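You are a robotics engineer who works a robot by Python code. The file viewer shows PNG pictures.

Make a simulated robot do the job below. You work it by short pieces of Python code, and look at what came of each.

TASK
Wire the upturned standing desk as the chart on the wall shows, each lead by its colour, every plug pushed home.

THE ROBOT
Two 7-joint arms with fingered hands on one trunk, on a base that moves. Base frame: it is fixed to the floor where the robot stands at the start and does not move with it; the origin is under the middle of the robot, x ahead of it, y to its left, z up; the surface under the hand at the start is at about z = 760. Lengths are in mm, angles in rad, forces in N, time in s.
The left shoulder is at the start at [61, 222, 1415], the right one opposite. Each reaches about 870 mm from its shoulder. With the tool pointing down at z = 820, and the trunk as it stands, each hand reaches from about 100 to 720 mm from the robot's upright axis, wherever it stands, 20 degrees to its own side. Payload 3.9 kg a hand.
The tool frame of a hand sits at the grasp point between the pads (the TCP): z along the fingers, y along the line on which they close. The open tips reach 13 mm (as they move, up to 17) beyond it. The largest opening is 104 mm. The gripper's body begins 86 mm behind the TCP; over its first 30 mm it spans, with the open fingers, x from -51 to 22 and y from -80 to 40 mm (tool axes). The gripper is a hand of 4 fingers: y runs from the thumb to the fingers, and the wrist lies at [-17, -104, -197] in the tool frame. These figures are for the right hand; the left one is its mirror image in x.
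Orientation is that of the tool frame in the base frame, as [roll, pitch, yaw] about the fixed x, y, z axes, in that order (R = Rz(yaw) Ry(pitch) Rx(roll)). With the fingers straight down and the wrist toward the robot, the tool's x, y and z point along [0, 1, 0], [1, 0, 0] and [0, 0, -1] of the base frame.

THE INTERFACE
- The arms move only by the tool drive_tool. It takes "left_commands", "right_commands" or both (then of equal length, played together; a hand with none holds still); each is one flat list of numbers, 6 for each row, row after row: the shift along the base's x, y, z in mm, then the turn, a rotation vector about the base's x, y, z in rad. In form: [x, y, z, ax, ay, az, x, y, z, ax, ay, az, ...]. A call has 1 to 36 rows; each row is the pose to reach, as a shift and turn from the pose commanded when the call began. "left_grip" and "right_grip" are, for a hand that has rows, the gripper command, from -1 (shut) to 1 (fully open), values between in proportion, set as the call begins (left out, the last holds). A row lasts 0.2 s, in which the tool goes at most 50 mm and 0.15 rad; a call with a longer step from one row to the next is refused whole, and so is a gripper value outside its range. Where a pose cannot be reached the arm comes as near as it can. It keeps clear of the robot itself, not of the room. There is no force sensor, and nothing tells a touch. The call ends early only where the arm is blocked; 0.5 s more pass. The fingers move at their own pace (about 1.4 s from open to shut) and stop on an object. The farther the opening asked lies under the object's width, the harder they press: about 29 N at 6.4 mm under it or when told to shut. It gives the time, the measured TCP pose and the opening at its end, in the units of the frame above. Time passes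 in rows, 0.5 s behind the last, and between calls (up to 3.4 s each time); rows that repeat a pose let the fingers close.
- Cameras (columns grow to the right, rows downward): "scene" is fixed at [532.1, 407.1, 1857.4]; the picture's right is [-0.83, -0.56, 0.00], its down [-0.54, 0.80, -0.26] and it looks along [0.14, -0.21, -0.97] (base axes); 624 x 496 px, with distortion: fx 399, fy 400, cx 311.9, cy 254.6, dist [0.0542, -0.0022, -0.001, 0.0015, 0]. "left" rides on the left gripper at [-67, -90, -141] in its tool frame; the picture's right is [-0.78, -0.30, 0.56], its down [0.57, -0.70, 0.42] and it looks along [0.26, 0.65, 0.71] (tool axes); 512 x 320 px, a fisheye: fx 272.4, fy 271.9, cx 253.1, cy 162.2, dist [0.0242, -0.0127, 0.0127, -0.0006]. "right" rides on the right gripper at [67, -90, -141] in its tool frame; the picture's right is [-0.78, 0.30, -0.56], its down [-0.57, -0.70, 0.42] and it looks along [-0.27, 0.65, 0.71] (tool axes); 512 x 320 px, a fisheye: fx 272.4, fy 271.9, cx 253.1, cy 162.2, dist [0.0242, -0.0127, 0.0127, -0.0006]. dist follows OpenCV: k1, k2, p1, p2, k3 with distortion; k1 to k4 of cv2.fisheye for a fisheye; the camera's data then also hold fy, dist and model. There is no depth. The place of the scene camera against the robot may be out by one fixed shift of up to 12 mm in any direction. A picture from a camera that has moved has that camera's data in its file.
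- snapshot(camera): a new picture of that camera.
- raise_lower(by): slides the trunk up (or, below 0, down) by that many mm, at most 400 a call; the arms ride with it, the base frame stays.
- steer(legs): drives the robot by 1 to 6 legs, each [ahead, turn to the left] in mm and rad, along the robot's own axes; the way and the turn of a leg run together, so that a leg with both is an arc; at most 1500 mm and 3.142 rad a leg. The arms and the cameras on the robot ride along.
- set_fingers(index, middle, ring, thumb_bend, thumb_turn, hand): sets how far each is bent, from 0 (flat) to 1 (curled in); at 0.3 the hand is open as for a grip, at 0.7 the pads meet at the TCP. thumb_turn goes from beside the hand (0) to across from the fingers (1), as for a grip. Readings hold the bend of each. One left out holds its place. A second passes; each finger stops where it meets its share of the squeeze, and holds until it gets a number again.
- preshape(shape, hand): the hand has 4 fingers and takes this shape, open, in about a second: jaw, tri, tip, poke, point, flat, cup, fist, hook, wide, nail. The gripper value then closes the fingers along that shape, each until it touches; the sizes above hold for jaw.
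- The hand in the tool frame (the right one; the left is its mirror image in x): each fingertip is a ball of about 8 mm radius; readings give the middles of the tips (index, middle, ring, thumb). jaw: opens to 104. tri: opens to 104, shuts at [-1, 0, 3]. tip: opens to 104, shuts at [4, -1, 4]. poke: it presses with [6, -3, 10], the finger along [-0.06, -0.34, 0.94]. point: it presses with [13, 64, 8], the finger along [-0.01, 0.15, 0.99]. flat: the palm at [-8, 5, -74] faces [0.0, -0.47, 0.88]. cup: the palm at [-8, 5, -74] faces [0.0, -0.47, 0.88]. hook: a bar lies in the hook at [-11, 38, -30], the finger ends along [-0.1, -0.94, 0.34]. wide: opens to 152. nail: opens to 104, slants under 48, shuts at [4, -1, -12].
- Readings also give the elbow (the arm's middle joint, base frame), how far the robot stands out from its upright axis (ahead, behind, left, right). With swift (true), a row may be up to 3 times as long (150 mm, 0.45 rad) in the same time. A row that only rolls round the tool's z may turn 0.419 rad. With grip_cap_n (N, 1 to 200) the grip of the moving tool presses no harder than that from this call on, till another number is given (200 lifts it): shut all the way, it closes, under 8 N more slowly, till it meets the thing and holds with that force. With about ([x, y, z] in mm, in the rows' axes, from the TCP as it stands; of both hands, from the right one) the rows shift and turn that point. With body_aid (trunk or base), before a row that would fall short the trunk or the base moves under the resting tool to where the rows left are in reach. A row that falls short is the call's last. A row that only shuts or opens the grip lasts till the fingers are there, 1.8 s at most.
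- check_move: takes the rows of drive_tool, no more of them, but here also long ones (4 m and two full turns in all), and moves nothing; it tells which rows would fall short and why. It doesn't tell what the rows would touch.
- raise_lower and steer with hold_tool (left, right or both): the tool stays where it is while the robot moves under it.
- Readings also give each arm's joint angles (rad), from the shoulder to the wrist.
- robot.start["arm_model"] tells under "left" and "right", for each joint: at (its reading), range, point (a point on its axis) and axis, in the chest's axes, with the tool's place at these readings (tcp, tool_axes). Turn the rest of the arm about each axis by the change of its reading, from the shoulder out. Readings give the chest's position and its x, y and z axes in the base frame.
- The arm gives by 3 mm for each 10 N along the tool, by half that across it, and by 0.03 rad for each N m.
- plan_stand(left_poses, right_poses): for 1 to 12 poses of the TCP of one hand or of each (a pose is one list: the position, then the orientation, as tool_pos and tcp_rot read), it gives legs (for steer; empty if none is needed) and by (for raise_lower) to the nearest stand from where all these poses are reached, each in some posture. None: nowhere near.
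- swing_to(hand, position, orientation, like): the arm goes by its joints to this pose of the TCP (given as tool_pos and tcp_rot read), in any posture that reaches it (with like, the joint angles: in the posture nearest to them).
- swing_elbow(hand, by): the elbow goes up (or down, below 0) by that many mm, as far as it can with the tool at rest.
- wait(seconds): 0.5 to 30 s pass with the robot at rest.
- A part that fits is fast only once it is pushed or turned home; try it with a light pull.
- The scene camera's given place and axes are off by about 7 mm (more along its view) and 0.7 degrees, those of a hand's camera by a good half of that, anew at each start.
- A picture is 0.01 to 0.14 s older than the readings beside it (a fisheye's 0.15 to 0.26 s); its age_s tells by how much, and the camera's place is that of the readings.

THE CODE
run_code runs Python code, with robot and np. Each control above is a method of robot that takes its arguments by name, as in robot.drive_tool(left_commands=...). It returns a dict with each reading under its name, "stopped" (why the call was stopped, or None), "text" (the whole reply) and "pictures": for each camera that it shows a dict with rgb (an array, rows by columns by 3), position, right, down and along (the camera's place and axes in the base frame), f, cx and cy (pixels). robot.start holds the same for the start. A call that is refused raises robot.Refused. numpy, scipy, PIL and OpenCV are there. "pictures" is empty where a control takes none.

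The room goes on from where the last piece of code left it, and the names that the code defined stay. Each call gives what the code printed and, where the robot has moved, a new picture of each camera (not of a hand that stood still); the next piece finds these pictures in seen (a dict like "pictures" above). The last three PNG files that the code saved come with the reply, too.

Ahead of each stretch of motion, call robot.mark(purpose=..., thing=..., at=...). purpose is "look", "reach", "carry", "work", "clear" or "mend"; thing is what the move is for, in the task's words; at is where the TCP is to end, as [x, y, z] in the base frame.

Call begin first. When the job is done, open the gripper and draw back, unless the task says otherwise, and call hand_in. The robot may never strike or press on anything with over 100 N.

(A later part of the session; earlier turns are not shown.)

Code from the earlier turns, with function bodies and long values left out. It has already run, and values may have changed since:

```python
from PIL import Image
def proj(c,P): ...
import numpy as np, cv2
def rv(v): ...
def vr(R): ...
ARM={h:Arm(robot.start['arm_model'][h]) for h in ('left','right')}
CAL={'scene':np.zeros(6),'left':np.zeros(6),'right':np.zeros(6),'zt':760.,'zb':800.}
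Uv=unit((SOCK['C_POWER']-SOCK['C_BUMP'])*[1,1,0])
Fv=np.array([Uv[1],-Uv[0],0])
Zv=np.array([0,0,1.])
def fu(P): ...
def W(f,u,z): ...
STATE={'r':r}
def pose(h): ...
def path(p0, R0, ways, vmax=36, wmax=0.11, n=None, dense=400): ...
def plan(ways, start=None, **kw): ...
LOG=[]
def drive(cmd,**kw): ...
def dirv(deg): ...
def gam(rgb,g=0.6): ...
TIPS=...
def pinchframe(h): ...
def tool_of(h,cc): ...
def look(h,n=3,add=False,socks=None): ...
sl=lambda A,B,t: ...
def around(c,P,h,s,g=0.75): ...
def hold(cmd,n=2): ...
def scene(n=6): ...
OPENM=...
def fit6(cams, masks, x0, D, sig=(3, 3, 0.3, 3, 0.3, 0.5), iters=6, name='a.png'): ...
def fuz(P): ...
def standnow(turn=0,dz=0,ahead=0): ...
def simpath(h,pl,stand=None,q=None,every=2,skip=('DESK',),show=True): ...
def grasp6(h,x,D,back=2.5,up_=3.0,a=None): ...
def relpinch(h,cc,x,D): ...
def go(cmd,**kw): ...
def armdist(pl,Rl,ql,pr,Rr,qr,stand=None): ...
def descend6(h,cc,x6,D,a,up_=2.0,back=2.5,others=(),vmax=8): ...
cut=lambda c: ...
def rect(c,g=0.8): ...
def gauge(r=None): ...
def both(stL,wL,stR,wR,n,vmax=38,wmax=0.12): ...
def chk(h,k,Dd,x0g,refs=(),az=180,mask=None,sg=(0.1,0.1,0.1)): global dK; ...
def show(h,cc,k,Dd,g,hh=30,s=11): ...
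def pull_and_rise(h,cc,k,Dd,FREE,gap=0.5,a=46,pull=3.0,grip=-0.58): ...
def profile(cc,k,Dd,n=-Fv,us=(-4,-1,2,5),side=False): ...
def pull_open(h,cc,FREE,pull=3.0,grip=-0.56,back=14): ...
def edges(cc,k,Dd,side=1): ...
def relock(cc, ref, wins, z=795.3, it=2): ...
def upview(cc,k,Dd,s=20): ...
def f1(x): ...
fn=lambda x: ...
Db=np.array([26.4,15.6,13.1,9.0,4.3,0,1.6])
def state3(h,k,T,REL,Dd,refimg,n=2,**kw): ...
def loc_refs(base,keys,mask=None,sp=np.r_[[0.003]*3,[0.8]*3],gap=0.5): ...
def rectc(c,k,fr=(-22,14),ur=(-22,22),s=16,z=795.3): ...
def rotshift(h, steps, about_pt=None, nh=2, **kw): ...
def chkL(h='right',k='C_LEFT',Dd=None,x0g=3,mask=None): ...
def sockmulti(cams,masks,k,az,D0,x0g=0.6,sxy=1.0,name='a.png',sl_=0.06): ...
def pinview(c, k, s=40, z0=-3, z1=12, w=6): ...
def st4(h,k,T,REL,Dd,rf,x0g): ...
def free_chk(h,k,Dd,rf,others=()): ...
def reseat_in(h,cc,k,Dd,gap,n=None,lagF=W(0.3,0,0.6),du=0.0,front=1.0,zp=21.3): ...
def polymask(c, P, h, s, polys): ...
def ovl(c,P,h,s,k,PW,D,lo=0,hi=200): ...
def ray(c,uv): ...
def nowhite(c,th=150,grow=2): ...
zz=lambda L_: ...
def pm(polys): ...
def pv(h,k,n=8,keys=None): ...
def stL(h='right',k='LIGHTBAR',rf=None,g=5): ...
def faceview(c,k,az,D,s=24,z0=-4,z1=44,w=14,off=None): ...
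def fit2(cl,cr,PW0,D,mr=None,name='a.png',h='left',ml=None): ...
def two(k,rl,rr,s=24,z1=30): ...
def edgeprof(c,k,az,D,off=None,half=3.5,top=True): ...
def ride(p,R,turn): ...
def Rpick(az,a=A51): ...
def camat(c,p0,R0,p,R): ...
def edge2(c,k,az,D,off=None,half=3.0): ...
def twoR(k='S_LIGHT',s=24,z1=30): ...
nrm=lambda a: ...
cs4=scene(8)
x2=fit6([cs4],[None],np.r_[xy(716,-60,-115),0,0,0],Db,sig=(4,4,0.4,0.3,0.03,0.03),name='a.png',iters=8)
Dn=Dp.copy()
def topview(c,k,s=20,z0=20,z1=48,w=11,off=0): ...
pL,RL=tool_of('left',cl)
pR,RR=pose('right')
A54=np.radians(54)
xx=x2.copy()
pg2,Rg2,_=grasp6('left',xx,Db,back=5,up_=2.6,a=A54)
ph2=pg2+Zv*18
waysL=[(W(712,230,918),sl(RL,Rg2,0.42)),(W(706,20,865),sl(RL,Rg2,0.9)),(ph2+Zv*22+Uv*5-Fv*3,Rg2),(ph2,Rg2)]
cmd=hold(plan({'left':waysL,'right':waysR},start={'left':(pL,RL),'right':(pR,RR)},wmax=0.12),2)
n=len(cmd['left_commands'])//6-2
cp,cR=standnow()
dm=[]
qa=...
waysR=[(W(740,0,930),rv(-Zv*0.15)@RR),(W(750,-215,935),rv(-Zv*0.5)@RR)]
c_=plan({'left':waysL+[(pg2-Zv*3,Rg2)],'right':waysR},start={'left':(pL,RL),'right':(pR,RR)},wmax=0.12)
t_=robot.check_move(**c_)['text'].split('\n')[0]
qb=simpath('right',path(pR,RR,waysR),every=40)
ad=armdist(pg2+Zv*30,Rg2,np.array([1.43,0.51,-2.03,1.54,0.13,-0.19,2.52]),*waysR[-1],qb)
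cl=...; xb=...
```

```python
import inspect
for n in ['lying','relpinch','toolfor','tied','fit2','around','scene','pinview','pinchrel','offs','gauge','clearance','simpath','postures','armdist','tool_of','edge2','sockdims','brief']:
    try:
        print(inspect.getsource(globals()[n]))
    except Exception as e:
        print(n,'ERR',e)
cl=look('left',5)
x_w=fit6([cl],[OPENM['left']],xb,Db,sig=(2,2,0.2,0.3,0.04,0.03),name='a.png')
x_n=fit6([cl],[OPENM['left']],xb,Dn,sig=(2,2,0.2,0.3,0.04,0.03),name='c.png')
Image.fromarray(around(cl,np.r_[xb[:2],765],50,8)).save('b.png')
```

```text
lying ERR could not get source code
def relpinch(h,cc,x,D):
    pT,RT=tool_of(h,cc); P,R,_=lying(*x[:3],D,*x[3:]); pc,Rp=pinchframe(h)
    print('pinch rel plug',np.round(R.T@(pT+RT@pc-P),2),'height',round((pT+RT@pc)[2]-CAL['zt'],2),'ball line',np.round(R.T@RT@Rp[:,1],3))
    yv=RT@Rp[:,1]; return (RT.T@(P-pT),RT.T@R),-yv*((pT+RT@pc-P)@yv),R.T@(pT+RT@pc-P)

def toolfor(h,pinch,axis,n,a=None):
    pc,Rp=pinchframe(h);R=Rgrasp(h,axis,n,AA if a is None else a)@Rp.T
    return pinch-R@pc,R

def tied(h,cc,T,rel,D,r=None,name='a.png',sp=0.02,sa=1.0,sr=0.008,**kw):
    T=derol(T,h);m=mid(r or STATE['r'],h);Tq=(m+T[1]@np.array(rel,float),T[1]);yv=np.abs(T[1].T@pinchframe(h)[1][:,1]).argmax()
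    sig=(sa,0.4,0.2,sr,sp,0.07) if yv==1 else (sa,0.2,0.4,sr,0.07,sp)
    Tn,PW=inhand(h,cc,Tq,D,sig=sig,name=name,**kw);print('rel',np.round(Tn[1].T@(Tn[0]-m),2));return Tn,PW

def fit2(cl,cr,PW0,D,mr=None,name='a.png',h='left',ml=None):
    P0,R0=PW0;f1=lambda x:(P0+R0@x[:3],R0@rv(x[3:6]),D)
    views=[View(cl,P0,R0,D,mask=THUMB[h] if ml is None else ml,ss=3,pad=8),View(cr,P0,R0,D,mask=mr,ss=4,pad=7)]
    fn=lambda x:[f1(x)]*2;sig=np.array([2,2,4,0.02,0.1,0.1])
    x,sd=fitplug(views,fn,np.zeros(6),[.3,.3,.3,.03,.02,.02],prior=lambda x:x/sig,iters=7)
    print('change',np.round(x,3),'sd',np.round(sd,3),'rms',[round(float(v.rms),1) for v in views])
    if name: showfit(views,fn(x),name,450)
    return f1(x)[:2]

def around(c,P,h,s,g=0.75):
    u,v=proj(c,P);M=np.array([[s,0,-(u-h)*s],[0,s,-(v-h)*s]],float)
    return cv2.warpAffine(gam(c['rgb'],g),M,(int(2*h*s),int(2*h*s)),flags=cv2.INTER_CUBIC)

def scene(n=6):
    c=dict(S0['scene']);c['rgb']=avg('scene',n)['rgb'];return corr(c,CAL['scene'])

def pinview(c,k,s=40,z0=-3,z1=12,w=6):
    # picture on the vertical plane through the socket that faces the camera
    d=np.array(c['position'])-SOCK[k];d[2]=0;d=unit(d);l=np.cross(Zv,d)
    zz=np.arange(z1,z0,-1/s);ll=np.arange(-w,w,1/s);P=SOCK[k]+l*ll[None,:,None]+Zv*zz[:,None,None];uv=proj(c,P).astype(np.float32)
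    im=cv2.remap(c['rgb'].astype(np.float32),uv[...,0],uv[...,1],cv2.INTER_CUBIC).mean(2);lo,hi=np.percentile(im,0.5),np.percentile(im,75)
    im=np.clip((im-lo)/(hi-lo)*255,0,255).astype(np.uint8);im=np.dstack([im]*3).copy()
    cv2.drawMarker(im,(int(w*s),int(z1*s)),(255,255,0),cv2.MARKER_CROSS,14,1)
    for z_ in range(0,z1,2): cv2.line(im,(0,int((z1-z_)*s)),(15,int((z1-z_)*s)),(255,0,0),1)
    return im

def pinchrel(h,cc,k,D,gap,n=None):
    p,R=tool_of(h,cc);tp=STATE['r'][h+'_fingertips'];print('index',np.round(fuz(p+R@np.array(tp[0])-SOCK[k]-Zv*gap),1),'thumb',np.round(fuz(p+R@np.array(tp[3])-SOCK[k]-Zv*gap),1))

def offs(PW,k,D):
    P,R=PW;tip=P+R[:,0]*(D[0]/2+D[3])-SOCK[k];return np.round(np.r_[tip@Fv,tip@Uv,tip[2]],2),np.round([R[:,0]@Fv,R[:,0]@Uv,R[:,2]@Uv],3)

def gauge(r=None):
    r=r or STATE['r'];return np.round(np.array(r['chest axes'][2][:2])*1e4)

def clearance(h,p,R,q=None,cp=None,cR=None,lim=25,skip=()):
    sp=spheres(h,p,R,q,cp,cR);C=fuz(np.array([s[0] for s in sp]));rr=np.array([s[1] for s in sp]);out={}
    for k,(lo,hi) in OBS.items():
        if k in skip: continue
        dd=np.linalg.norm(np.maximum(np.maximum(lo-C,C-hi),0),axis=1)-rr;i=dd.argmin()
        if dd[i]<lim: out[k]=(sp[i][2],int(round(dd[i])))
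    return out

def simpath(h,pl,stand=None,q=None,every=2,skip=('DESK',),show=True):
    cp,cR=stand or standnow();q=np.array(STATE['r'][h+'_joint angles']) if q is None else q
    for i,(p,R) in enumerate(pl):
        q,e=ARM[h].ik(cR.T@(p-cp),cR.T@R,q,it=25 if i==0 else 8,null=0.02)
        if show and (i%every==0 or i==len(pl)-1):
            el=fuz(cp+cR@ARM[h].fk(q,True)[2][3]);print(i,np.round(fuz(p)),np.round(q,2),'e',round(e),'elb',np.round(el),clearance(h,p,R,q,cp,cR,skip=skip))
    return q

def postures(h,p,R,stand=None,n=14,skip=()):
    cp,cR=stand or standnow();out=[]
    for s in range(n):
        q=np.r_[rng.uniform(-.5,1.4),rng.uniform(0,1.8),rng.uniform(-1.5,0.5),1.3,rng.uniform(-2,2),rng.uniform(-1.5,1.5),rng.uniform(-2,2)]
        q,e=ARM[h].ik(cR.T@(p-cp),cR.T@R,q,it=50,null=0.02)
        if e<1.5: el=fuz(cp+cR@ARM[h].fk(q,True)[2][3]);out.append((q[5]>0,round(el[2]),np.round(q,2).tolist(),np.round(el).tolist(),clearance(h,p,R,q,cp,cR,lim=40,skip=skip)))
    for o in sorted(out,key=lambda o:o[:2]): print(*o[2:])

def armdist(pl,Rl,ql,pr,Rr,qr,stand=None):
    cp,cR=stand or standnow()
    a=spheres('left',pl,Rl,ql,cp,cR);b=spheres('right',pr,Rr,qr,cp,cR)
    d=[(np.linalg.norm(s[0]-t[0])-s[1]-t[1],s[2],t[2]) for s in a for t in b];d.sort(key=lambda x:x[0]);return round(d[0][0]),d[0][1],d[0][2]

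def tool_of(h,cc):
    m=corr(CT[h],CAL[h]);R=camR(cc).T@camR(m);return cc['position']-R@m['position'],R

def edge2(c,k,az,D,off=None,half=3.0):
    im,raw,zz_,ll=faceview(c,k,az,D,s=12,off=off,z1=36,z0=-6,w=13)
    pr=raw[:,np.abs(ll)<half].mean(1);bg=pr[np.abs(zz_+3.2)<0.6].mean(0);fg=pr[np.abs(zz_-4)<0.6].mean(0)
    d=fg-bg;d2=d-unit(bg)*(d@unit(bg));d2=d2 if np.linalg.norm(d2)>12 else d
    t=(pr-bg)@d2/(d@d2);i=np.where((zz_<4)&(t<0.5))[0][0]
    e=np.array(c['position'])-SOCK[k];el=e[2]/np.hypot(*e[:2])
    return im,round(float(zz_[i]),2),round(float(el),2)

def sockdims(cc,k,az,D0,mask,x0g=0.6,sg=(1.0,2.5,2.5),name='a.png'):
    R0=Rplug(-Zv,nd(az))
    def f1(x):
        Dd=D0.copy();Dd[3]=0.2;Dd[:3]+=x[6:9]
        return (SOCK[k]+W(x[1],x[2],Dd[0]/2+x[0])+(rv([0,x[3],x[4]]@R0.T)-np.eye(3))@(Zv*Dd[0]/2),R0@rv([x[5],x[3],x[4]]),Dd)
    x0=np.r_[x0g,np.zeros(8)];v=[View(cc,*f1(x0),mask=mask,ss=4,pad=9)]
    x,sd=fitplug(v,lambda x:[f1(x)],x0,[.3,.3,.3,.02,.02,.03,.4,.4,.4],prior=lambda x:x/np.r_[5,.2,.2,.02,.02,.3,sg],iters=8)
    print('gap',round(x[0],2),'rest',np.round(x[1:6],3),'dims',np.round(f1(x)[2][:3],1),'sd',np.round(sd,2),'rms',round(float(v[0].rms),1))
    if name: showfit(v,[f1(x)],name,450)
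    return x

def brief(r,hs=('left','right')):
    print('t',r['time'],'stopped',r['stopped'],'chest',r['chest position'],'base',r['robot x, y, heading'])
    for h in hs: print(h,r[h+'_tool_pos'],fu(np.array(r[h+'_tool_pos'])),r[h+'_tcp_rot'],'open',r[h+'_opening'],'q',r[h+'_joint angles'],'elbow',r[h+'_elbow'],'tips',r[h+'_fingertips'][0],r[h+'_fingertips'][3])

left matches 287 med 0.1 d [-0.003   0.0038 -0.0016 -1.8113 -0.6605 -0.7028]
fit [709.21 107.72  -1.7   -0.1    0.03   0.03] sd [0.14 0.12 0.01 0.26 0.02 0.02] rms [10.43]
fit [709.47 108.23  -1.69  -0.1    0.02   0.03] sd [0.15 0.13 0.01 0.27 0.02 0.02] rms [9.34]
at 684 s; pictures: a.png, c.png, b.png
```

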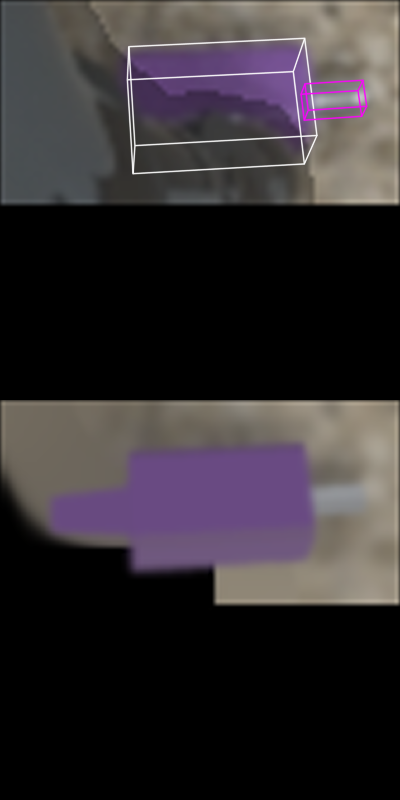

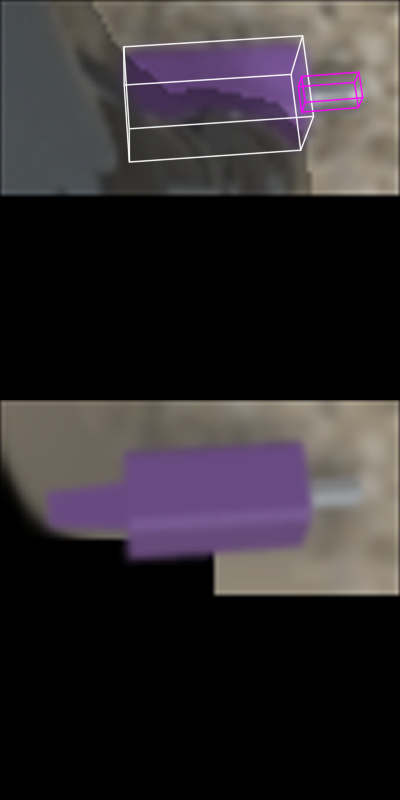

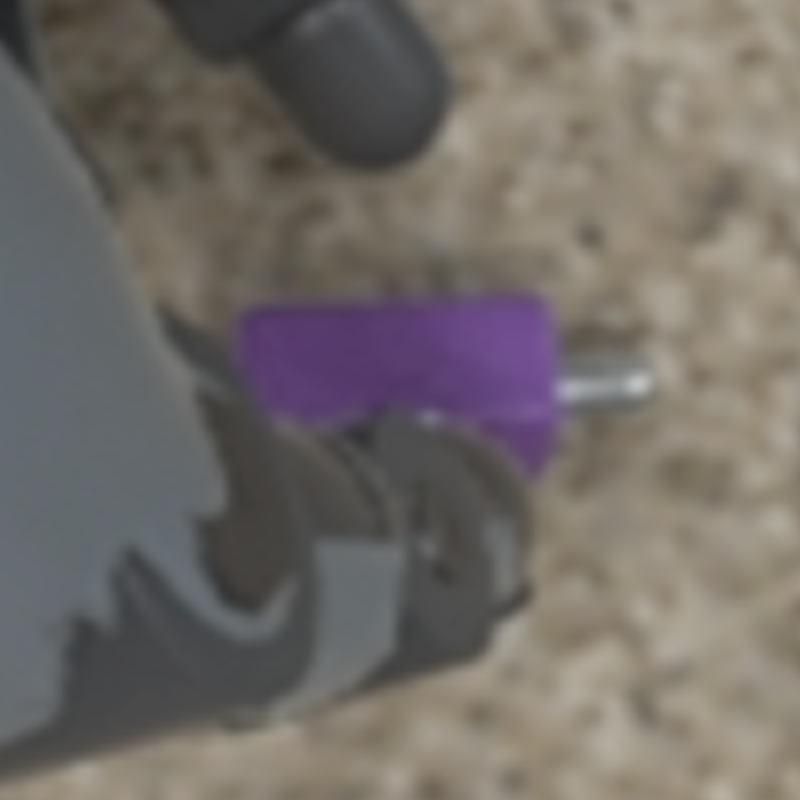

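```python
def topface(c,x,hh,s=14,L=26,Wd=16):
    ax=np.array([np.cos(x[2]),np.sin(x[2]),0]);la=np.cross(Zv,ax)
    a=np.arange(-L,L,1/s);b=np.arange(Wd,-Wd,-1/s)
    P=np.r_[x[:2],CAL['zt']+hh]+ax*a[None,:,None]+la*b[:,None,None];uv=proj(c,P).astype(np.float32)
    im=cv2.remap(gam(c['rgb'],0.75),uv[...,0],uv[...,1],cv2.INTER_CUBIC).copy()
    for v in range(-14,15,2):
        y=int((Wd-v)*s);cv2.line(im,(0,y),(14,y),(255,255,0),1);cv2.putText(im,str(v),(16,y+4),0,0.4,(255,255,0),1)
        cv2.line(im,(int((L+10)*s),y),(int((L+10)*s)+6,y),(255,255,0),1)
    return im
Image.fromarray(np.vstack([topface(cl,x_w,13.1),topface(cl,x_n,15.6)])).save('a.png')
print(fuz(np.array(cl['position'])),CAL['zt'])
sc=scene();Image.fromarray(around(sc,np.r_[xb[:2],765],30,12)).save('b.png')
cr=look('right',5);Image.fromarray(np.hstack([gam(cl['rgb'],0.75),gam(cr['rgb'],0.75)])).resize((1536,480),Image.BICUBIC).save('c.png')
```

```text
[650.00897215 -18.09937417 947.53902969] 758.8268091004521
right matches 133 med 0.1 d [ 0.0001  0.0012  0.0004 -1.3421 -0.1475  0.4781]
at 684 s; pictures: a.png, b.png, c.png
```

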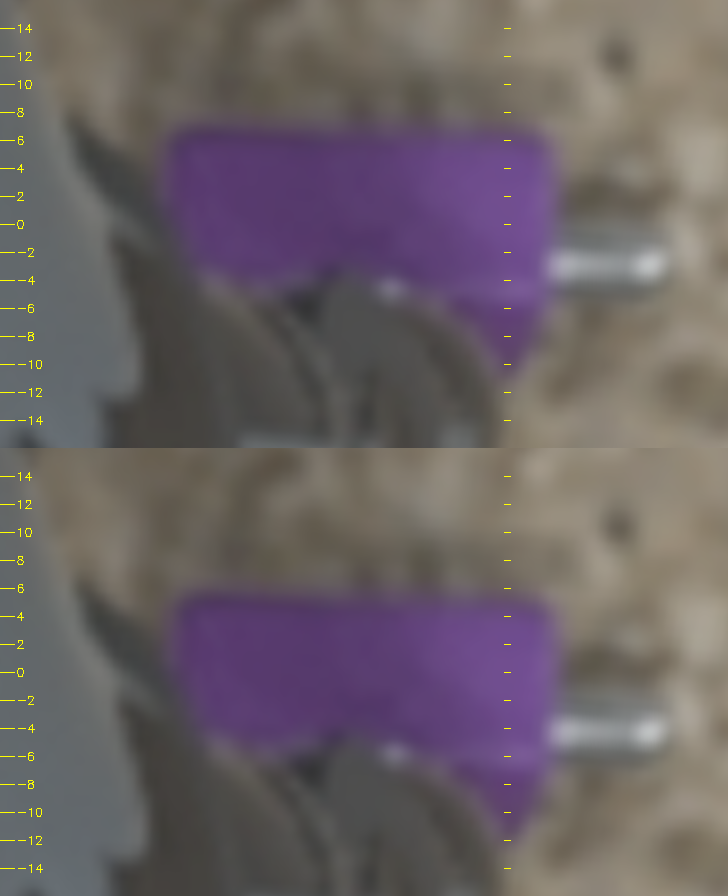

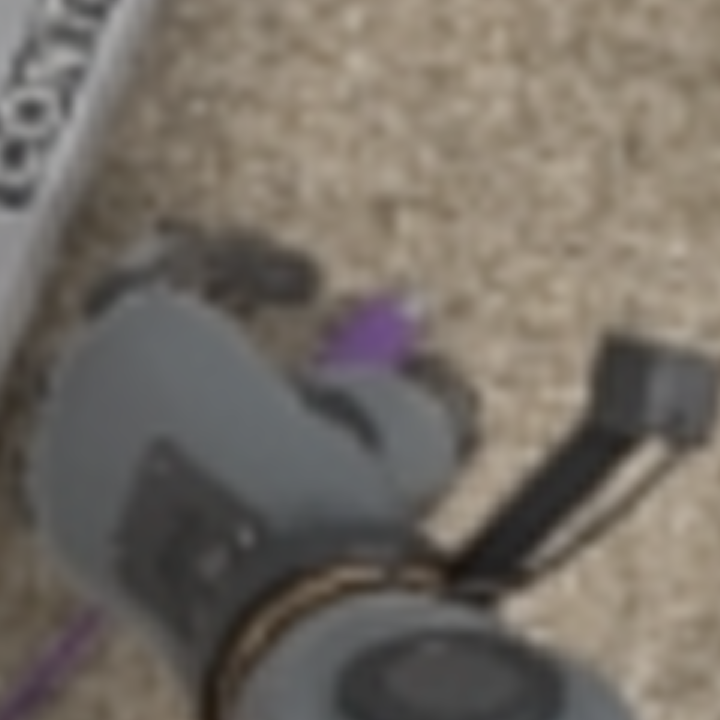

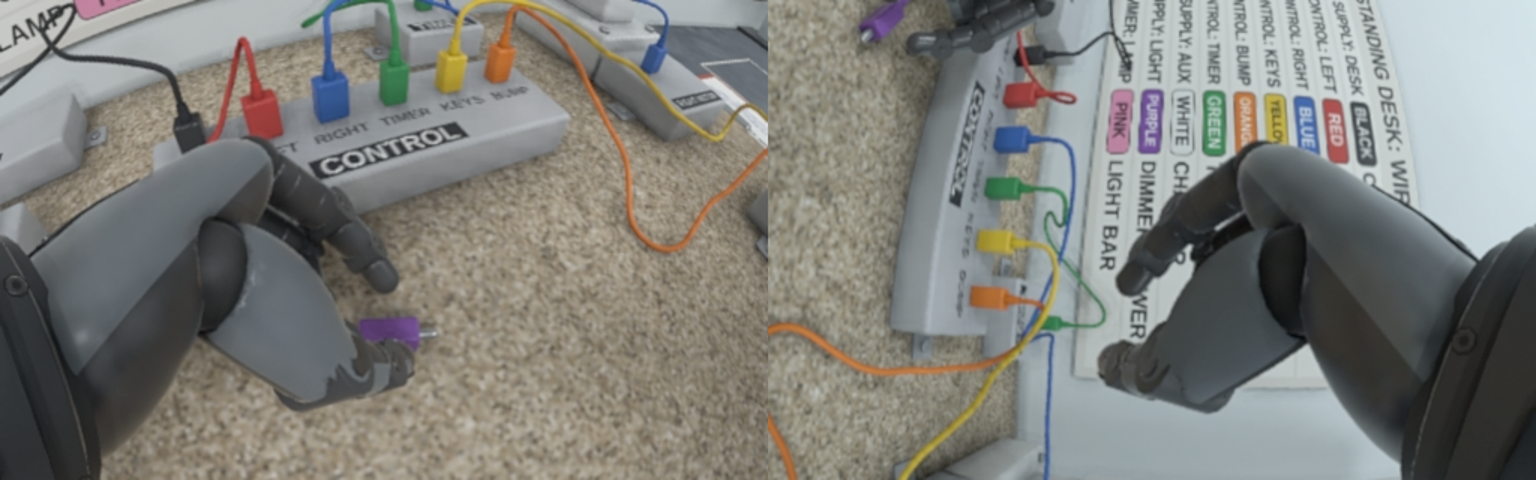

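```python
x2=fit6([cl,cr],[OPENM['left'],None],x_n,Dn,sig=(2,2,0.2,0.3,0.04,0.03),name='a.png')
T,sh_,rel_=relpinch('left',cl,x2,Dn)
for r in LOG[-62:]:
    tp=r['left_fingertips'];print(r['time'],np.round(fuz(np.array(r['left_tool_pos']))),r['left_opening'],tp[0],tp[3],np.round(np.array(tp[0])-np.array(tp[3]),1))
```

```text
fit [709.28 108.35  -1.69  -0.19   0.05  -0.01] sd [0.08 0.08 0.01 0.11 0.01 0.02] rms [10.24, 8.27]
pinch rel plug [-1.29  0.67 20.64] height 28.28 ball line [-0.017  1.     0.009]
551.6 [612. 468. 895.] 11.5 [-8.2, 11.8, 3.3] [0.7, -14.9, 3.2] [-8.9 26.7  0.1]
552.5 [612. 469. 894.] 11.5 [-8.2, 11.8, 3.3] [0.7, -14.9, 3.2] [-8.9 26.7  0.1]
553.2 [611. 467. 896.] 11.5 [-8.2, 11.8, 3.3] [0.7, -14.9, 3.2] [-8.9 26.7  0.1]
553.9 [611. 467. 896.] 11.5 [-8.2, 11.8, 3.3] [0.7, -14.9, 3.2] [-8.9 26.7  0.1]
554.8 [612. 470. 894.] 11.5 [-8.2, 11.8, 3.3] [0.7, -14.9, 3.2] [-8.9 26.7  0.1]
556.9 [612. 469. 894.] 11.5 [-8.2, 11.8, 3.3] [0.7, -14.9, 3.2] [-8.9 26.7  0.1]
562.4 [612. 469. 894.] 11.5 [-8.2, 11.8, 3.3] [0.7, -14.9, 3.2] [-8.9 26.7  0.1]
563.7 [612. 469. 894.] 11.5 [-8.2, 11.8, 3.3] [0.7, -14.9, 3.2] [-8.9 26.7  0.1]
564.6 [612. 468. 895.] 11.5 [-8.2, 11.8, 3.3] [0.7, -14.9, 3.2] [-8.9 26.7  0.1]
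566.8 [613. 468. 895.] 11.5 [-8.2, 11.8, 3.3] [0.7, -14.9, 3.2] [-8.9 26.7  0.1]
576.4 [613. 469. 895.] 11.5 [-8.2, 11.8, 3.3] [0.7, -14.9, 3.2] [-8.9 26.7  0.1]
585.0 [613. 469. 895.] 11.5 [-8.2, 11.8, 3.3] [0.7, -14.9, 3.2] [-8.9 26.7  0.1]
593.9 [613. 469. 895.] 11.5 [-8.2, 11.8, 3.3] [0.7, -14.9, 3.2] [-8.9 26.7  0.1]
598.6 [612. 469. 895.] 11.5 [-8.2, 11.8, 3.3] [0.7, -14.9, 3.2] [-8.9 26.7  0.1]
599.7 [612. 469. 895.] 11.5 [-8.2, 11.8, 3.3] [0.7, -14.9, 3.2] [-8.9 26.7  0.1]
600.6 [611. 469. 894.] 11.5 [-8.2, 11.8, 3.3] [0.7, -14.9, 3.2] [-8.9 26.7  0.1]
601.2 [610. 468. 895.] 11.5 [-8.2, 11.8, 3.3] [0.7, -14.9, 3.2] [-8.9 26.7  0.1]
601.9 [610. 468. 896.] 11.5 [-8.2, 11.8, 3.3] [0.7, -14.9, 3.2] [-8.9 26.7  0.1]
602.6 [610. 468. 896.] 11.5 [-8.2, 11.8, 3.3] [0.7, -14.9, 3.2] [-8.9 26.7  0.1]
603.7 [611. 469. 895.] 11.5 [-8.2, 11.8, 3.3] [0.7, -14.9, 3.2] [-8.9 26.7  0.1]
604.4 [611. 469. 894.] 11.5 [-8.2, 11.8, 3.3] [0.7, -14.9, 3.2] [-8.9 26.7  0.1]
605.2 [611. 468. 895.] 11.5 [-8.2, 11.8, 3.3] [0.7, -14.9, 3.2] [-8.9 26.7  0.1]
606.2 [610. 467. 896.] 11.5 [-8.2, 11.8, 3.3] [0.7, -14.9, 3.2] [-8.9 26.7  0.1]
607.1 [613. 469. 894.] 11.5 [-8.2, 11.8, 3.3] [0.7, -14.9, 3.2] [-8.9 26.7  0.1]
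609.1 [613. 469. 894.] 11.5 [-8.2, 11.8, 3.3] [0.7, -14.9, 3.2] [-8.9 26.7  0.1]
610.9 [613. 469. 894.] 11.5 [-8.2, 11.8, 3.3] [0.7, -14.9, 3.2] [-8.9 26.7  0.1]
612.9 [611. 468. 894.] 11.5 [-8.2, 11.8, 3.3] [0.7, -14.9, 3.2] [-8.9 26.7  0.1]
613.8 [612. 468. 894.] 11.5 [-8.2, 11.8, 3.3] [0.7, -14.9, 3.2] [-8.9 26.7  0.1]
615.9 [612. 468. 894.] 11.5 [-8.2, 11.8, 3.3] [0.7, -14.9, 3.2] [-8.9 26.7  0.1]
619.2 [646. 469. 837.] 11.5 [-8.2, 11.8, 3.3] [0.7, -14.9, 3.2] [-8.9 26.7  0.1]
620.1 [642. 472. 831.] 11.5 [-8.2, 11.8, 3.3] [0.7, -14.9, 3.2] [-8.9 26.7  0.1]
621.6 [641. 471. 825.] 10.5 [-8.2, 11.8, 3.3] [2.1, -11.6, 1.7] [-10.3  23.4   1.6]
622.6 [641. 471. 823.] 10.4 [-8.2, 11.8, 3.3] [3.0, -11.8, 1.3] [-11.2  23.6   2. ]
623.4 [642. 473. 821.] 10.5 [-8.2, 11.8, 3.3] [3.0, -11.8, 1.3] [-11.2  23.6   2. ]
624.7 [643. 472. 819.] 10.6 [-8.2, 11.8, 3.3] [3.0, -11.8, 1.3] [-11.2  23.6   2. ]
625.6 [643. 472. 817.] 10.9 [-8.2, 11.8, 3.3] [2.1, -11.9, 1.9] [-10.3  23.7   1.4]
626.6 [643. 472. 816.] 10.9 [-8.2, 11.8, 3.3] [2.1, -11.9, 1.9] [-10.3  23.7   1.4]
627.6 [641. 472. 818.] 10.8 [-8.2, 11.8, 3.3] [1.3, -12.5, 3.2] [-9.5 24.3  0.1]
629.7 [630. 471. 829.] 23.4 [-8.7, 17.5, 3.8] [-0.4, -21.4, 2.5] [-8.3 38.9  1.3]
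631.5 [613. 470. 913.] 23.4 [-8.7, 17.5, 3.8] [-0.4, -21.4, 2.5] [-8.3 38.9  1.3]
637.9 [606. 476. 912.] 23.4 [-8.7, 17.5, 3.8] [-0.4, -21.4, 2.5] [-8.3 38.9  1.3]
639.8 [606. 476. 912.] 23.4 [-8.7, 17.5, 3.8] [-0.4, -21.4, 2.5] [-8.3 38.9  1.3]
642.1 [606. 476. 912.] 23.4 [-8.7, 17.5, 3.8] [-0.4, -21.4, 2.5] [-8.3 38.9  1.3]
647.0 [606. 476. 912.] 23.4 [-8.7, 17.5, 3.8] [-0.4, -21.4, 2.5] [-8.3 38.9  1.3]
648.5 [606. 476. 912.] 23.4 [-8.7, 17.5, 3.8] [-0.4, -21.4, 2.5] [-8.3 38.9  1.3]
649.2 [605. 477. 912.] 23.4 [-8.7, 17.5, 3.8] [-0.4, -21.4, 2.5] [-8.3 38.9  1.3]
651.3 [606. 476. 912.] 23.4 [-8.7, 17.5, 3.8] [-0.4, -21.4, 2.5] [-8.3 38.9  1.3]
657.8 [606. 476. 912.] 23.4 [-8.7, 17.5, 3.8] [-0.4, -21.4, 2.5] [-8.3 38.9  1.3]
660.9 [607. 477. 911.] 23.4 [-8.7, 17.5, 3.8] [-0.4, -21.4, 2.5] [-8.3 38.9  1.3]
662.9 [607. 477. 911.] 23.4 [-8.7, 17.5, 3.8] [-0.4, -21.4, 2.5] [-8.3 38.9  1.3]
664.8 [607. 477. 911.] 23.4 [-8.7, 17.5, 3.8] [-0.4, -21.4, 2.5] [-8.3 38.9  1.3]
668.0 [736. 373. 907.] 23.4 [-8.7, 17.5, 3.8] [-0.4, -21.4, 2.5] [-8.3 38.9  1.3]
669.5 [736. 373. 907.] 23.4 [-8.7, 17.5, 3.8] [-0.4, -21.4, 2.5] [-8.3 38.9  1.3]
670.4 [736. 372. 907.] 23.4 [-8.7, 17.5, 3.8] [-0.4, -21.4, 2.5] [-8.3 38.9  1.3]
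671.7 [734. 371. 907.] 23.4 [-8.7, 17.5, 3.8] [-0.4, -21.4, 2.5] [-8.3 38.9  1.3]
672.7 [735. 372. 908.] 23.4 [-8.7, 17.5, 3.8] [-0.4, -21.4, 2.5] [-8.3 38.9  1.3]
673.9 [735. 372. 907.] 23.4 [-8.7, 17.5, 3.8] [-0.4, -21.4, 2.5] [-8.3 38.9  1.3]
674.7 [733. 373. 909.] 23.4 [-8.7, 17.5, 3.8] [-0.4, -21.4, 2.5] [-8.3 38.9  1.3]
675.6 [735. 372. 906.] 23.4 [-8.7, 17.5, 3.8] [-0.4, -21.4, 2.5] [-8.3 38.9  1.3]
677.6 [735. 372. 906.] 23.4 [-8.7, 17.5, 3.8] [-0.4, -21.4, 2.5] [-8.3 38.9  1.3]
679.0 [735. 372. 906.] 23.4 [-8.7, 17.5, 3.8] [-0.4, -21.4, 2.5] [-8.3 38.9  1.3]
683.7 [717. -53. 787.] 23.4 [-8.7, 17.5, 3.8] [-0.4, -21.4, 2.5] [-8.3 38.9  1.3]
at 684 s; pictures: a.png
```

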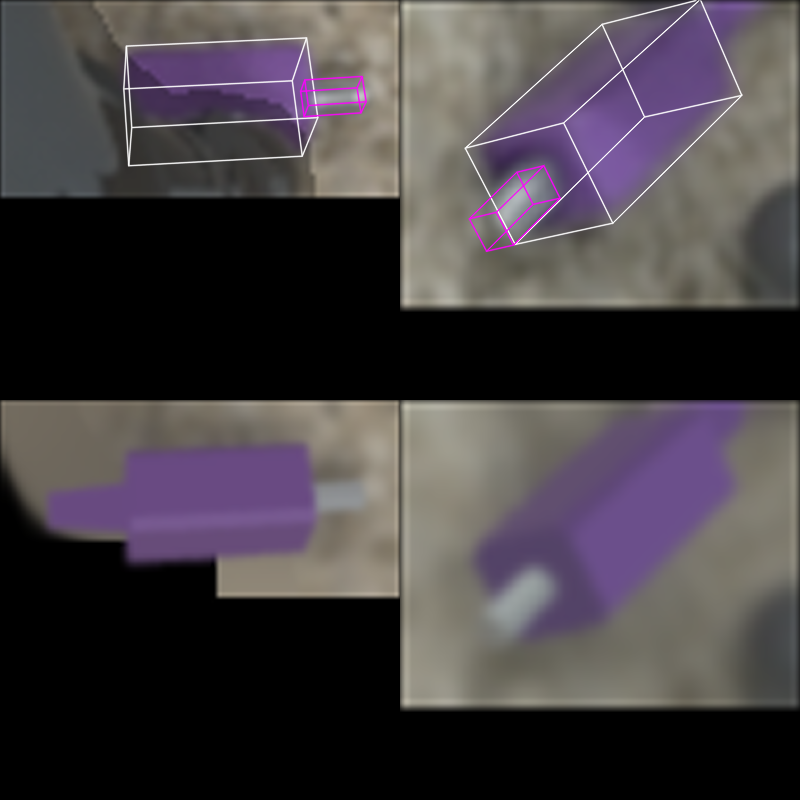

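```python
last=None
for r in LOG:
    if 'left_fingertips' not in r: continue
    tp=r['left_fingertips'];key=(tuple(tp[0]),tuple(tp[3]))
    if key!=last and r['time']>330: print(r['time'],np.round(fuz(np.array(r['left_tool_pos']))),r['left_opening'],tp[0],tp[3],np.round(np.array(tp[0])-np.array(tp[3]),1))
    last=key
print(TIPS['left'],pinchframe('left'))
```

```text
330.5 [845.   3. 820.] 4.7 [-8.3, 9.8, 3.5] [5.0, -8.3, 0.9] [-13.3  18.1   2.6]
331.5 [846.   3. 816.] 4.5 [-8.3, 9.8, 3.5] [7.2, -7.6, 0.0] [-15.5  17.4   3.5]
334.7 [848.   4. 836.] 23.4 [-7.9, 16.3, 4.0] [1.2, -18.4, 2.4] [-9.1 34.7  1.6]
337.4 [846.   7. 835.] 2.3 [-7.2, 6.4, 3.6] [0.9, -9.2, 1.9] [-8.1 15.6  1.7]
338.9 [849.   4. 835.] 2.7 [-6.6, 7.1, 3.8] [0.9, -9.2, 1.9] [-7.5 16.3  1.9]
339.9 [847.   2. 838.] 2.0 [-6.6, 5.0, 4.0] [0.5, -9.4, 3.8] [-7.1 14.4  0.2]
342.1 [849.   4. 835.] 2.6 [-7.0, 7.1, 2.9] [0.9, -9.0, 1.8] [-7.9 16.1  1.1]
342.7 [850.   4. 837.] 2.0 [-7.0, 7.1, 2.9] [1.0, -9.6, 3.3] [-8.  16.7 -0.4]
344.7 [848.   4. 822.] 23.5 [-8.0, 17.5, 3.7] [-0.5, -19.9, 2.7] [-7.5 37.4  1. ]
347.9 [847.   3. 821.] 4.1 [-7.9, 8.4, 4.5] [3.6, -11.2, 2.6] [-11.5  19.6   1.9]
348.7 [848.   2. 822.] 3.9 [-7.9, 8.4, 4.5] [4.2, -10.7, 3.1] [-12.1  19.1   1.4]
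352.6 [848.   4. 826.] 3.9 [-7.9, 8.4, 4.5] [5.4, -11.4, 2.1] [-13.3  19.8   2.4]
353.6 [848.   5. 823.] 3.4 [-7.9, 8.4, 4.5] [6.1, -8.9, 2.4] [-14.   17.3   2.1]
354.6 [844.   3. 822.] 3.1 [-8.2, 10.7, 3.8] [5.7, -10.0, 1.2] [-13.9  20.7   2.6]
355.6 [844.   4. 817.] 3.1 [-8.2, 10.7, 3.8] [6.1, -9.1, 1.9] [-14.3  19.8   1.9]
356.5 [844.   1. 816.] 3.0 [-7.9, 11.1, 5.2] [7.0, -7.9, 0.9] [-14.9  19.    4.3]
357.4 [845.   1. 817.] 2.6 [-8.7, 10.4, 4.0] [6.7, -9.7, 1.6] [-15.4  20.1   2.4]
358.8 [843.   5. 831.] 22.0 [-8.3, 17.4, 3.7] [0.2, -19.9, 2.2] [-8.5 37.3  1.5]
359.4 [846.   6. 834.] 21.5 [-8.3, 17.4, 3.7] [-0.5, -18.7, 1.9] [-7.8 36.1  1.8]
361.7 [846.   6. 833.] 4.4 [-6.5, 5.0, 3.2] [2.3, -9.1, 0.3] [-8.8 14.1  2.9]
362.6 [848.   6. 834.] 3.2 [-6.9, 4.4, 2.7] [2.7, -9.6, 1.6] [-9.6 14.   1.1]
367.5 [ 429. -232.  846.] 23.9 [-7.9, 18.1, 4.2] [-0.4, -19.7, 2.3] [-7.5 37.8  1.9]
372.5 [510. -42. 771.] 23.9 [-7.9, 18.1, 4.2] [-0.5, -20.5, 2.8] [-7.4 38.6  1.4]
373.0 [508. -41. 770.] 24.0 [-7.7, 19.4, 3.7] [0.1, -20.3, 2.6] [-7.8 39.7  1.1]
375.1 [512. -36. 804.] 8.3 [-7.7, 9.8, 4.1] [0.2, -15.6, 3.2] [-7.9 25.4  0.9]
389.6 [475. 432. 841.] 9.3 [-7.7, 9.8, 4.1] [-0.8, -16.7, 3.4] [-6.9 26.5  0.7]
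391.9 [477. 429. 826.] 8.7 [-7.3, 8.3, 3.4] [-0.4, -13.1, 2.0] [-6.9 21.4  1.4]
392.8 [477. 430. 822.] 6.7 [-8.4, 8.8, 3.7] [2.4, -12.1, 2.0] [-10.8  20.9   1.7]
394.1 [479. 433. 822.] 7.1 [-8.1, 10.3, 4.2] [2.4, -12.1, 2.0] [-10.5  22.4   2.2]
395.6 [475. 432. 815.] 6.9 [-8.1, 10.3, 4.2] [2.7, -10.0, 1.9] [-10.8  20.3   2.3]
396.8 [474. 432. 813.] 6.5 [-8.1, 10.3, 4.2] [4.2, -10.6, 1.4] [-12.3  20.9   2.8]
399.5 [478. 432. 830.] 22.9 [-8.2, 18.2, 3.7] [-0.1, -19.7, 2.7] [-8.1 37.9  1. ]
402.5 [479. 434. 834.] 6.4 [-6.9, 7.9, 2.7] [0.7, -7.4, 0.8] [-7.6 15.3  1.9]
403.5 [479. 435. 835.] 5.2 [-6.8, 7.2, 2.0] [0.7, -7.4, 0.8] [-7.5 14.6  1.2]
405.3 [467. 437. 845.] 23.3 [-7.5, 17.8, 4.4] [-1.1, -20.7, 2.5] [-6.4 38.5  1.9]
410.4 [ 652. -134.  789.] 22.6 [-7.5, 17.8, 4.4] [-0.3, -20.0, 2.9] [-7.2 37.8  1.5]
412.5 [ 655. -126.  770.] 25.0 [-7.5, 17.8, 4.4] [-0.8, -19.4, 2.1] [-6.7 37.2  2.3]
414.7 [ 649. -121.  802.] 15.6 [-7.8, 12.0, 3.5] [0.0, -14.1, 2.7] [-7.8 26.1  0.8]
420.0 [596. 279. 860.] 11.6 [-8.2, 12.1, 4.0] [0.9, -13.4, 2.9] [-9.1 25.5  1.1]
434.5 [594. 280. 860.] 11.5 [-7.9, 12.7, 4.0] [0.7, -14.9, 3.2] [-8.6 27.6  0.8]
529.0 [645. 473. 839.] 11.5 [-8.2, 11.8, 3.3] [0.7, -14.9, 3.2] [-8.9 26.7  0.1]
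621.6 [641. 471. 825.] 10.5 [-8.2, 11.8, 3.3] [2.1, -11.6, 1.7] [-10.3  23.4   1.6]
622.6 [641. 471. 823.] 10.4 [-8.2, 11.8, 3.3] [3.0, -11.8, 1.3] [-11.2  23.6   2. ]
625.6 [643. 472. 817.] 10.9 [-8.2, 11.8, 3.3] [2.1, -11.9, 1.9] [-10.3  23.7   1.4]
627.6 [641. 472. 818.] 10.8 [-8.2, 11.8, 3.3] [1.3, -12.5, 3.2] [-9.5 24.3  0.1]
629.7 [630. 471. 829.] 23.4 [-8.7, 17.5, 3.8] [-0.4, -21.4, 2.5] [-8.3 38.9  1.3]
(array([-7.5, 15. ,  3.7]), array([ -0.3, -15.7,   3. ])) (array([-3.9 , -0.35,  3.35]), array([[ 0.97358327, -0.22827599,  0.00506749],
       [ 0.22833223,  0.97334347, -0.02160722],
       [-0.        ,  0.0221935 ,  0.99975369]]))
at 684 s; pictures: none, as the robot has not moved
```

```python
Dq=Dn.copy();Dq[0]=26.6
p_,R_,T_=grasp6('left',x2,Dq,back=5,up_=1.3,a=A54)
st=tool_of('left',cl)
print(np.round(fuz(p_),1),np.round(fuz(p_-st[0]),1),np.round(vr(R_@st[1].T),3))
q0=np.array(STATE['r']['left_joint angles'])
simpath('left',path(*st,[(p_,R_)],vmax=8),every=2)
cmd=hold(plan({'left':[(p_+Zv*10,R_),(p_,R_)]},start={'left':st},vmax=8))
print(robot.check_move(**cmd)['text'][:400])
```

```text
[718.1 -47.7 768.7] [  0.9   4.6 -18.9] [ 0.037  0.006 -0.017]
0 [717. -52. 785.] [ 1.44  0.5  -2.04  1.54  0.14 -0.2   2.51] e 0 elb [ 490.  320. 1149.] {'CONTROL': ('ring1', 22)}
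2 [718. -49. 775.] [ 1.4   0.49 -2.01  1.54  0.26 -0.22  2.35] e 0 elb [ 488.  321. 1138.] {'CONTROL': ('ring1', 20)}
4 [718. -48. 769.] [ 1.36  0.49 -1.98  1.54  0.34 -0.25  2.22] e 0 elb [ 486.  323. 1129.] {'CONTROL': ('idx3', 18)}
every row is in reach
left fingertips at the last pose, as now bent (base frame): [[729.0, 112.0, 767.0], [707.0, 153.0, 801.0], [702.0, 173.0, 798.0], [689.0, 116.0, 768.0]]
at 684 s; pictures: scene
```

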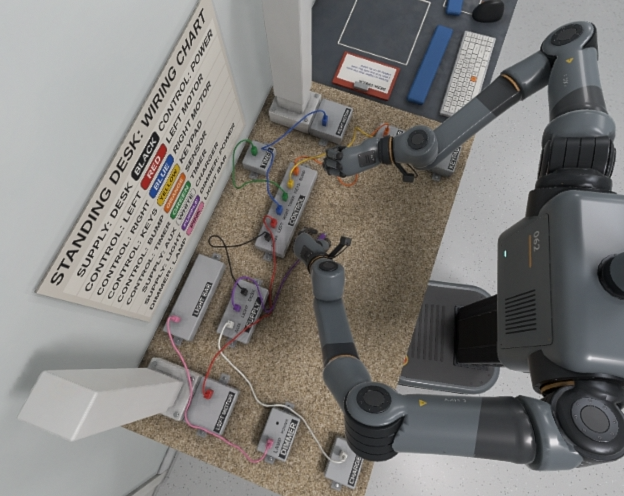

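```python
robot.mark(purpose='reach',thing='purple lead plug',at=[float(v) for v in p_])
cl,xb,T,sh_,rel_=descend6('left',cl,x2,Dq,A54,up_=1.3,back=5,others=('right',))
print(np.round(fuz(sh_),2))
```

```text
t 685.4 stopped None chest [188.5, 22.4, 1173.5] base [184.9, 24.5, 0.472]
left [710.5, 117.9, 771.5] [718.6 -48.2] [-3.008, 0.568, 1.725] open 23.4 q [1.44, 0.464, -2.077, 1.487, 0.079, -0.171, 2.576] elbow [407.1, 415.6, 1149.0] tips [-8.7, 17.5, 3.8] [-0.4, -21.4, 2.5]
left matches 266 med 0.1 d [-0.0016  0.0015 -0.0011 -1.2798 -0.2719  0.9215]
right matches 128 med 0.1 d [-0.0002  0.0016 -0.0002 -1.2293  0.1515  0.1926]
fit [709.41 108.03  -1.72  -0.36   0.06  -0.03] sd [0.06 0.06 0.   0.1  0.01 0.01] rms [10.71, 6.82]
pinch rel plug [-5.71  0.29  3.53] height 11.29 ball line [-0.022  1.     0.017]
[-0.44  0.16  0.  ]
at 685 s; pictures: scene, left, a.png, b.png
```

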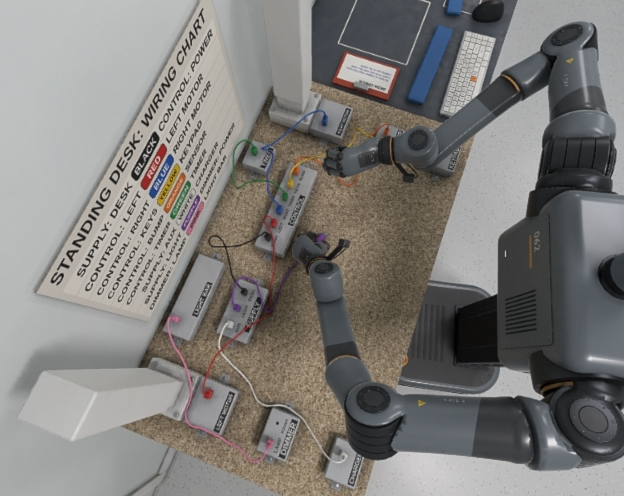

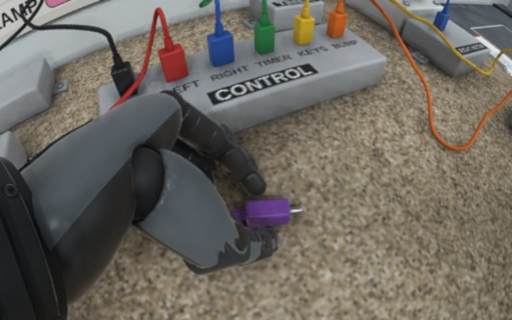

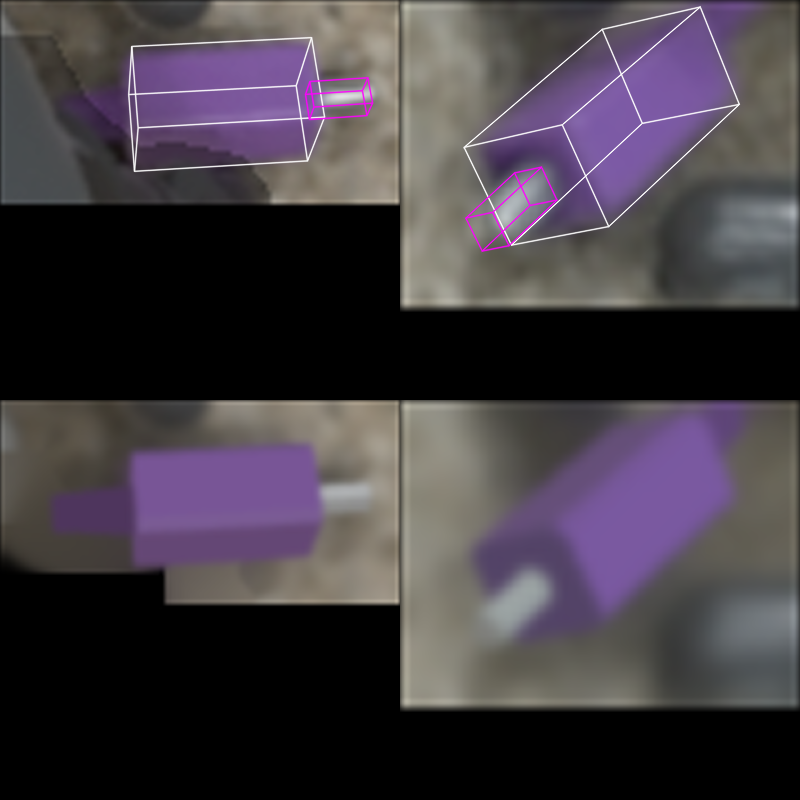

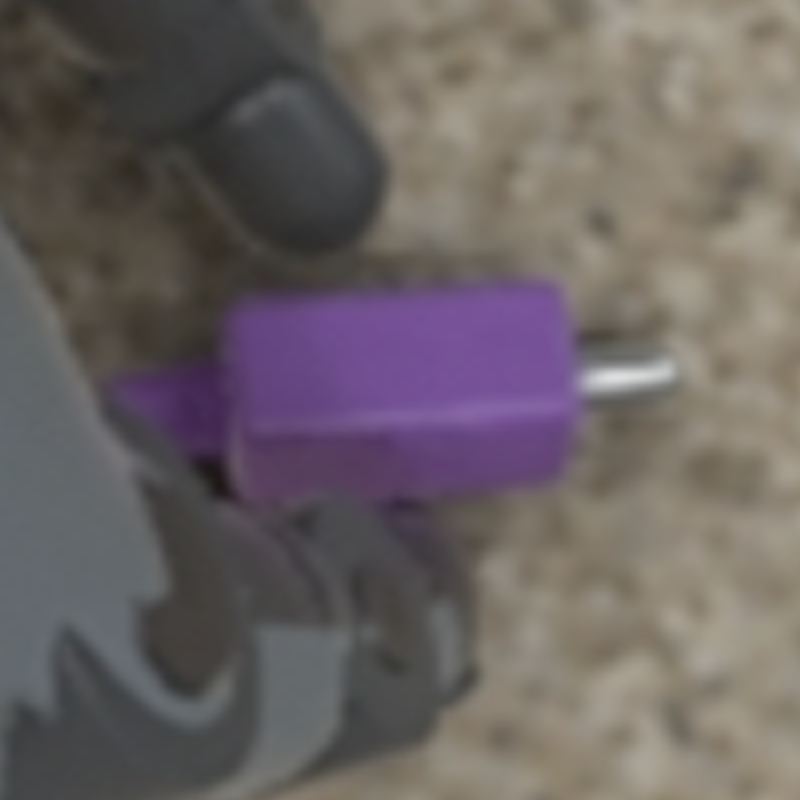

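```python
ax=dirv(np.degrees(xb[2]))
s_=sh_*0.85+ax*0.6-Zv*2.8
drive({'left_commands':[float(v) for v in np.r_[s_,0,0,0]]})
cl=look('left',4)
T,sh_,rel_=relpinch('left',cl,xb,Dq)
```

```text
t 686.0 stopped None chest [186.4, 21.7, 1173.2] base [184.9, 24.5, 0.472]
left [710.5, 118.0, 771.2] [718.6 -48.2] [-3.01, 0.57, 1.724] open 24.1 q [1.435, 0.464, -2.072, 1.484, 0.077, -0.171, 2.574] elbow [408.8, 414.8, 1147.8] tips [-8.7, 17.5, 3.8] [-0.7, -21.4, 2.6]
left matches 268 med 0.11 d [-0.0032  0.0008 -0.0013 -0.7587 -1.0258  0.9193]
pinch rel plug [-5.9   0.12  3.45] height 11.23 ball line [-0.022  1.     0.017]
at 686 s; pictures: scene
```

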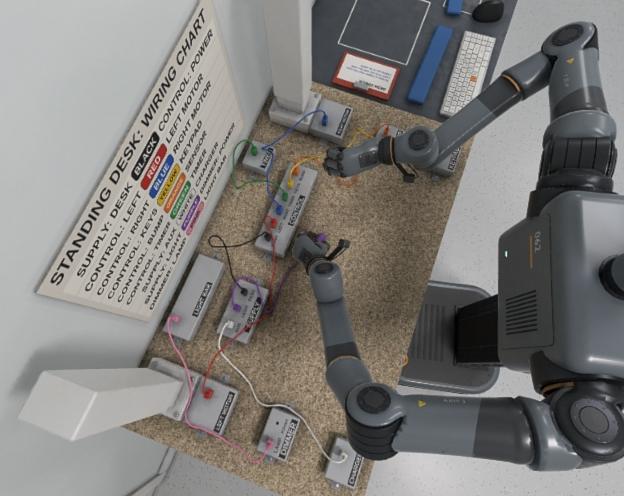

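```python
for r in LOG[-3:]: print(r['time'],gauge(r),r['left_tool_pos'],r['left_opening'],r['left_fingertips'])
for r in LOG:
    if 370<r['time']<376 or 409<r['time']<415: print(r['time'],gauge(r),r['left_tool_pos'],r['left_opening'])
cr=look('right',6)
Image.fromarray(np.hstack([around(cr,np.r_[xb[:2],770],45,9),around(cl,np.r_[xb[:2],765],45,9)])).save('b.png')
```

```text
683.7 [ 2. -2.] [709.9, 112.4, 787.0] 23.4 [[-8.7, 17.5, 3.8], [11.5, -3.8, -45.6], [29.5, -7.2, -54.5], [-0.4, -21.4, 2.5]]
685.4 [-5. -1.] [710.5, 117.9, 771.5] 23.4 [[-8.7, 17.5, 3.8], [11.5, -3.8, -45.6], [29.5, -7.2, -54.5], [-0.4, -21.4, 2.5]]
686.0 [-14.  -1.] [710.5, 118.0, 771.2] 24.1 [[-8.7, 17.5, 3.8], [11.5, -3.8, -45.6], [29.5, -7.2, -54.5], [-0.7, -21.4, 2.6]]
371.2 [ 2. -1.] [500.6, 72.9, 784.8] 23.9
372.5 [ 0. -1.] [505.7, 76.4, 770.8] 23.9
373.0 [ 1. -1.] [504.3, 76.5, 770.0] 24.0
375.1 [ 2. -1.] [506.4, 82.5, 803.7] 8.3
410.4 [ 1. -1.] [665.5, 19.6, 789.0] 22.6
411.8 [-2. -1.] [666.3, 28.9, 770.9] 22.7
412.5 [-4. -1.] [666.3, 27.1, 770.2] 25.0
414.7 [ 2. -1.] [659.0, 31.3, 801.7] 15.6
right matches 126 med 0.1 d [-0.      0.0015 -0.0001 -1.0196  0.6331 -0.0225]
at 686 s; pictures: b.png
```

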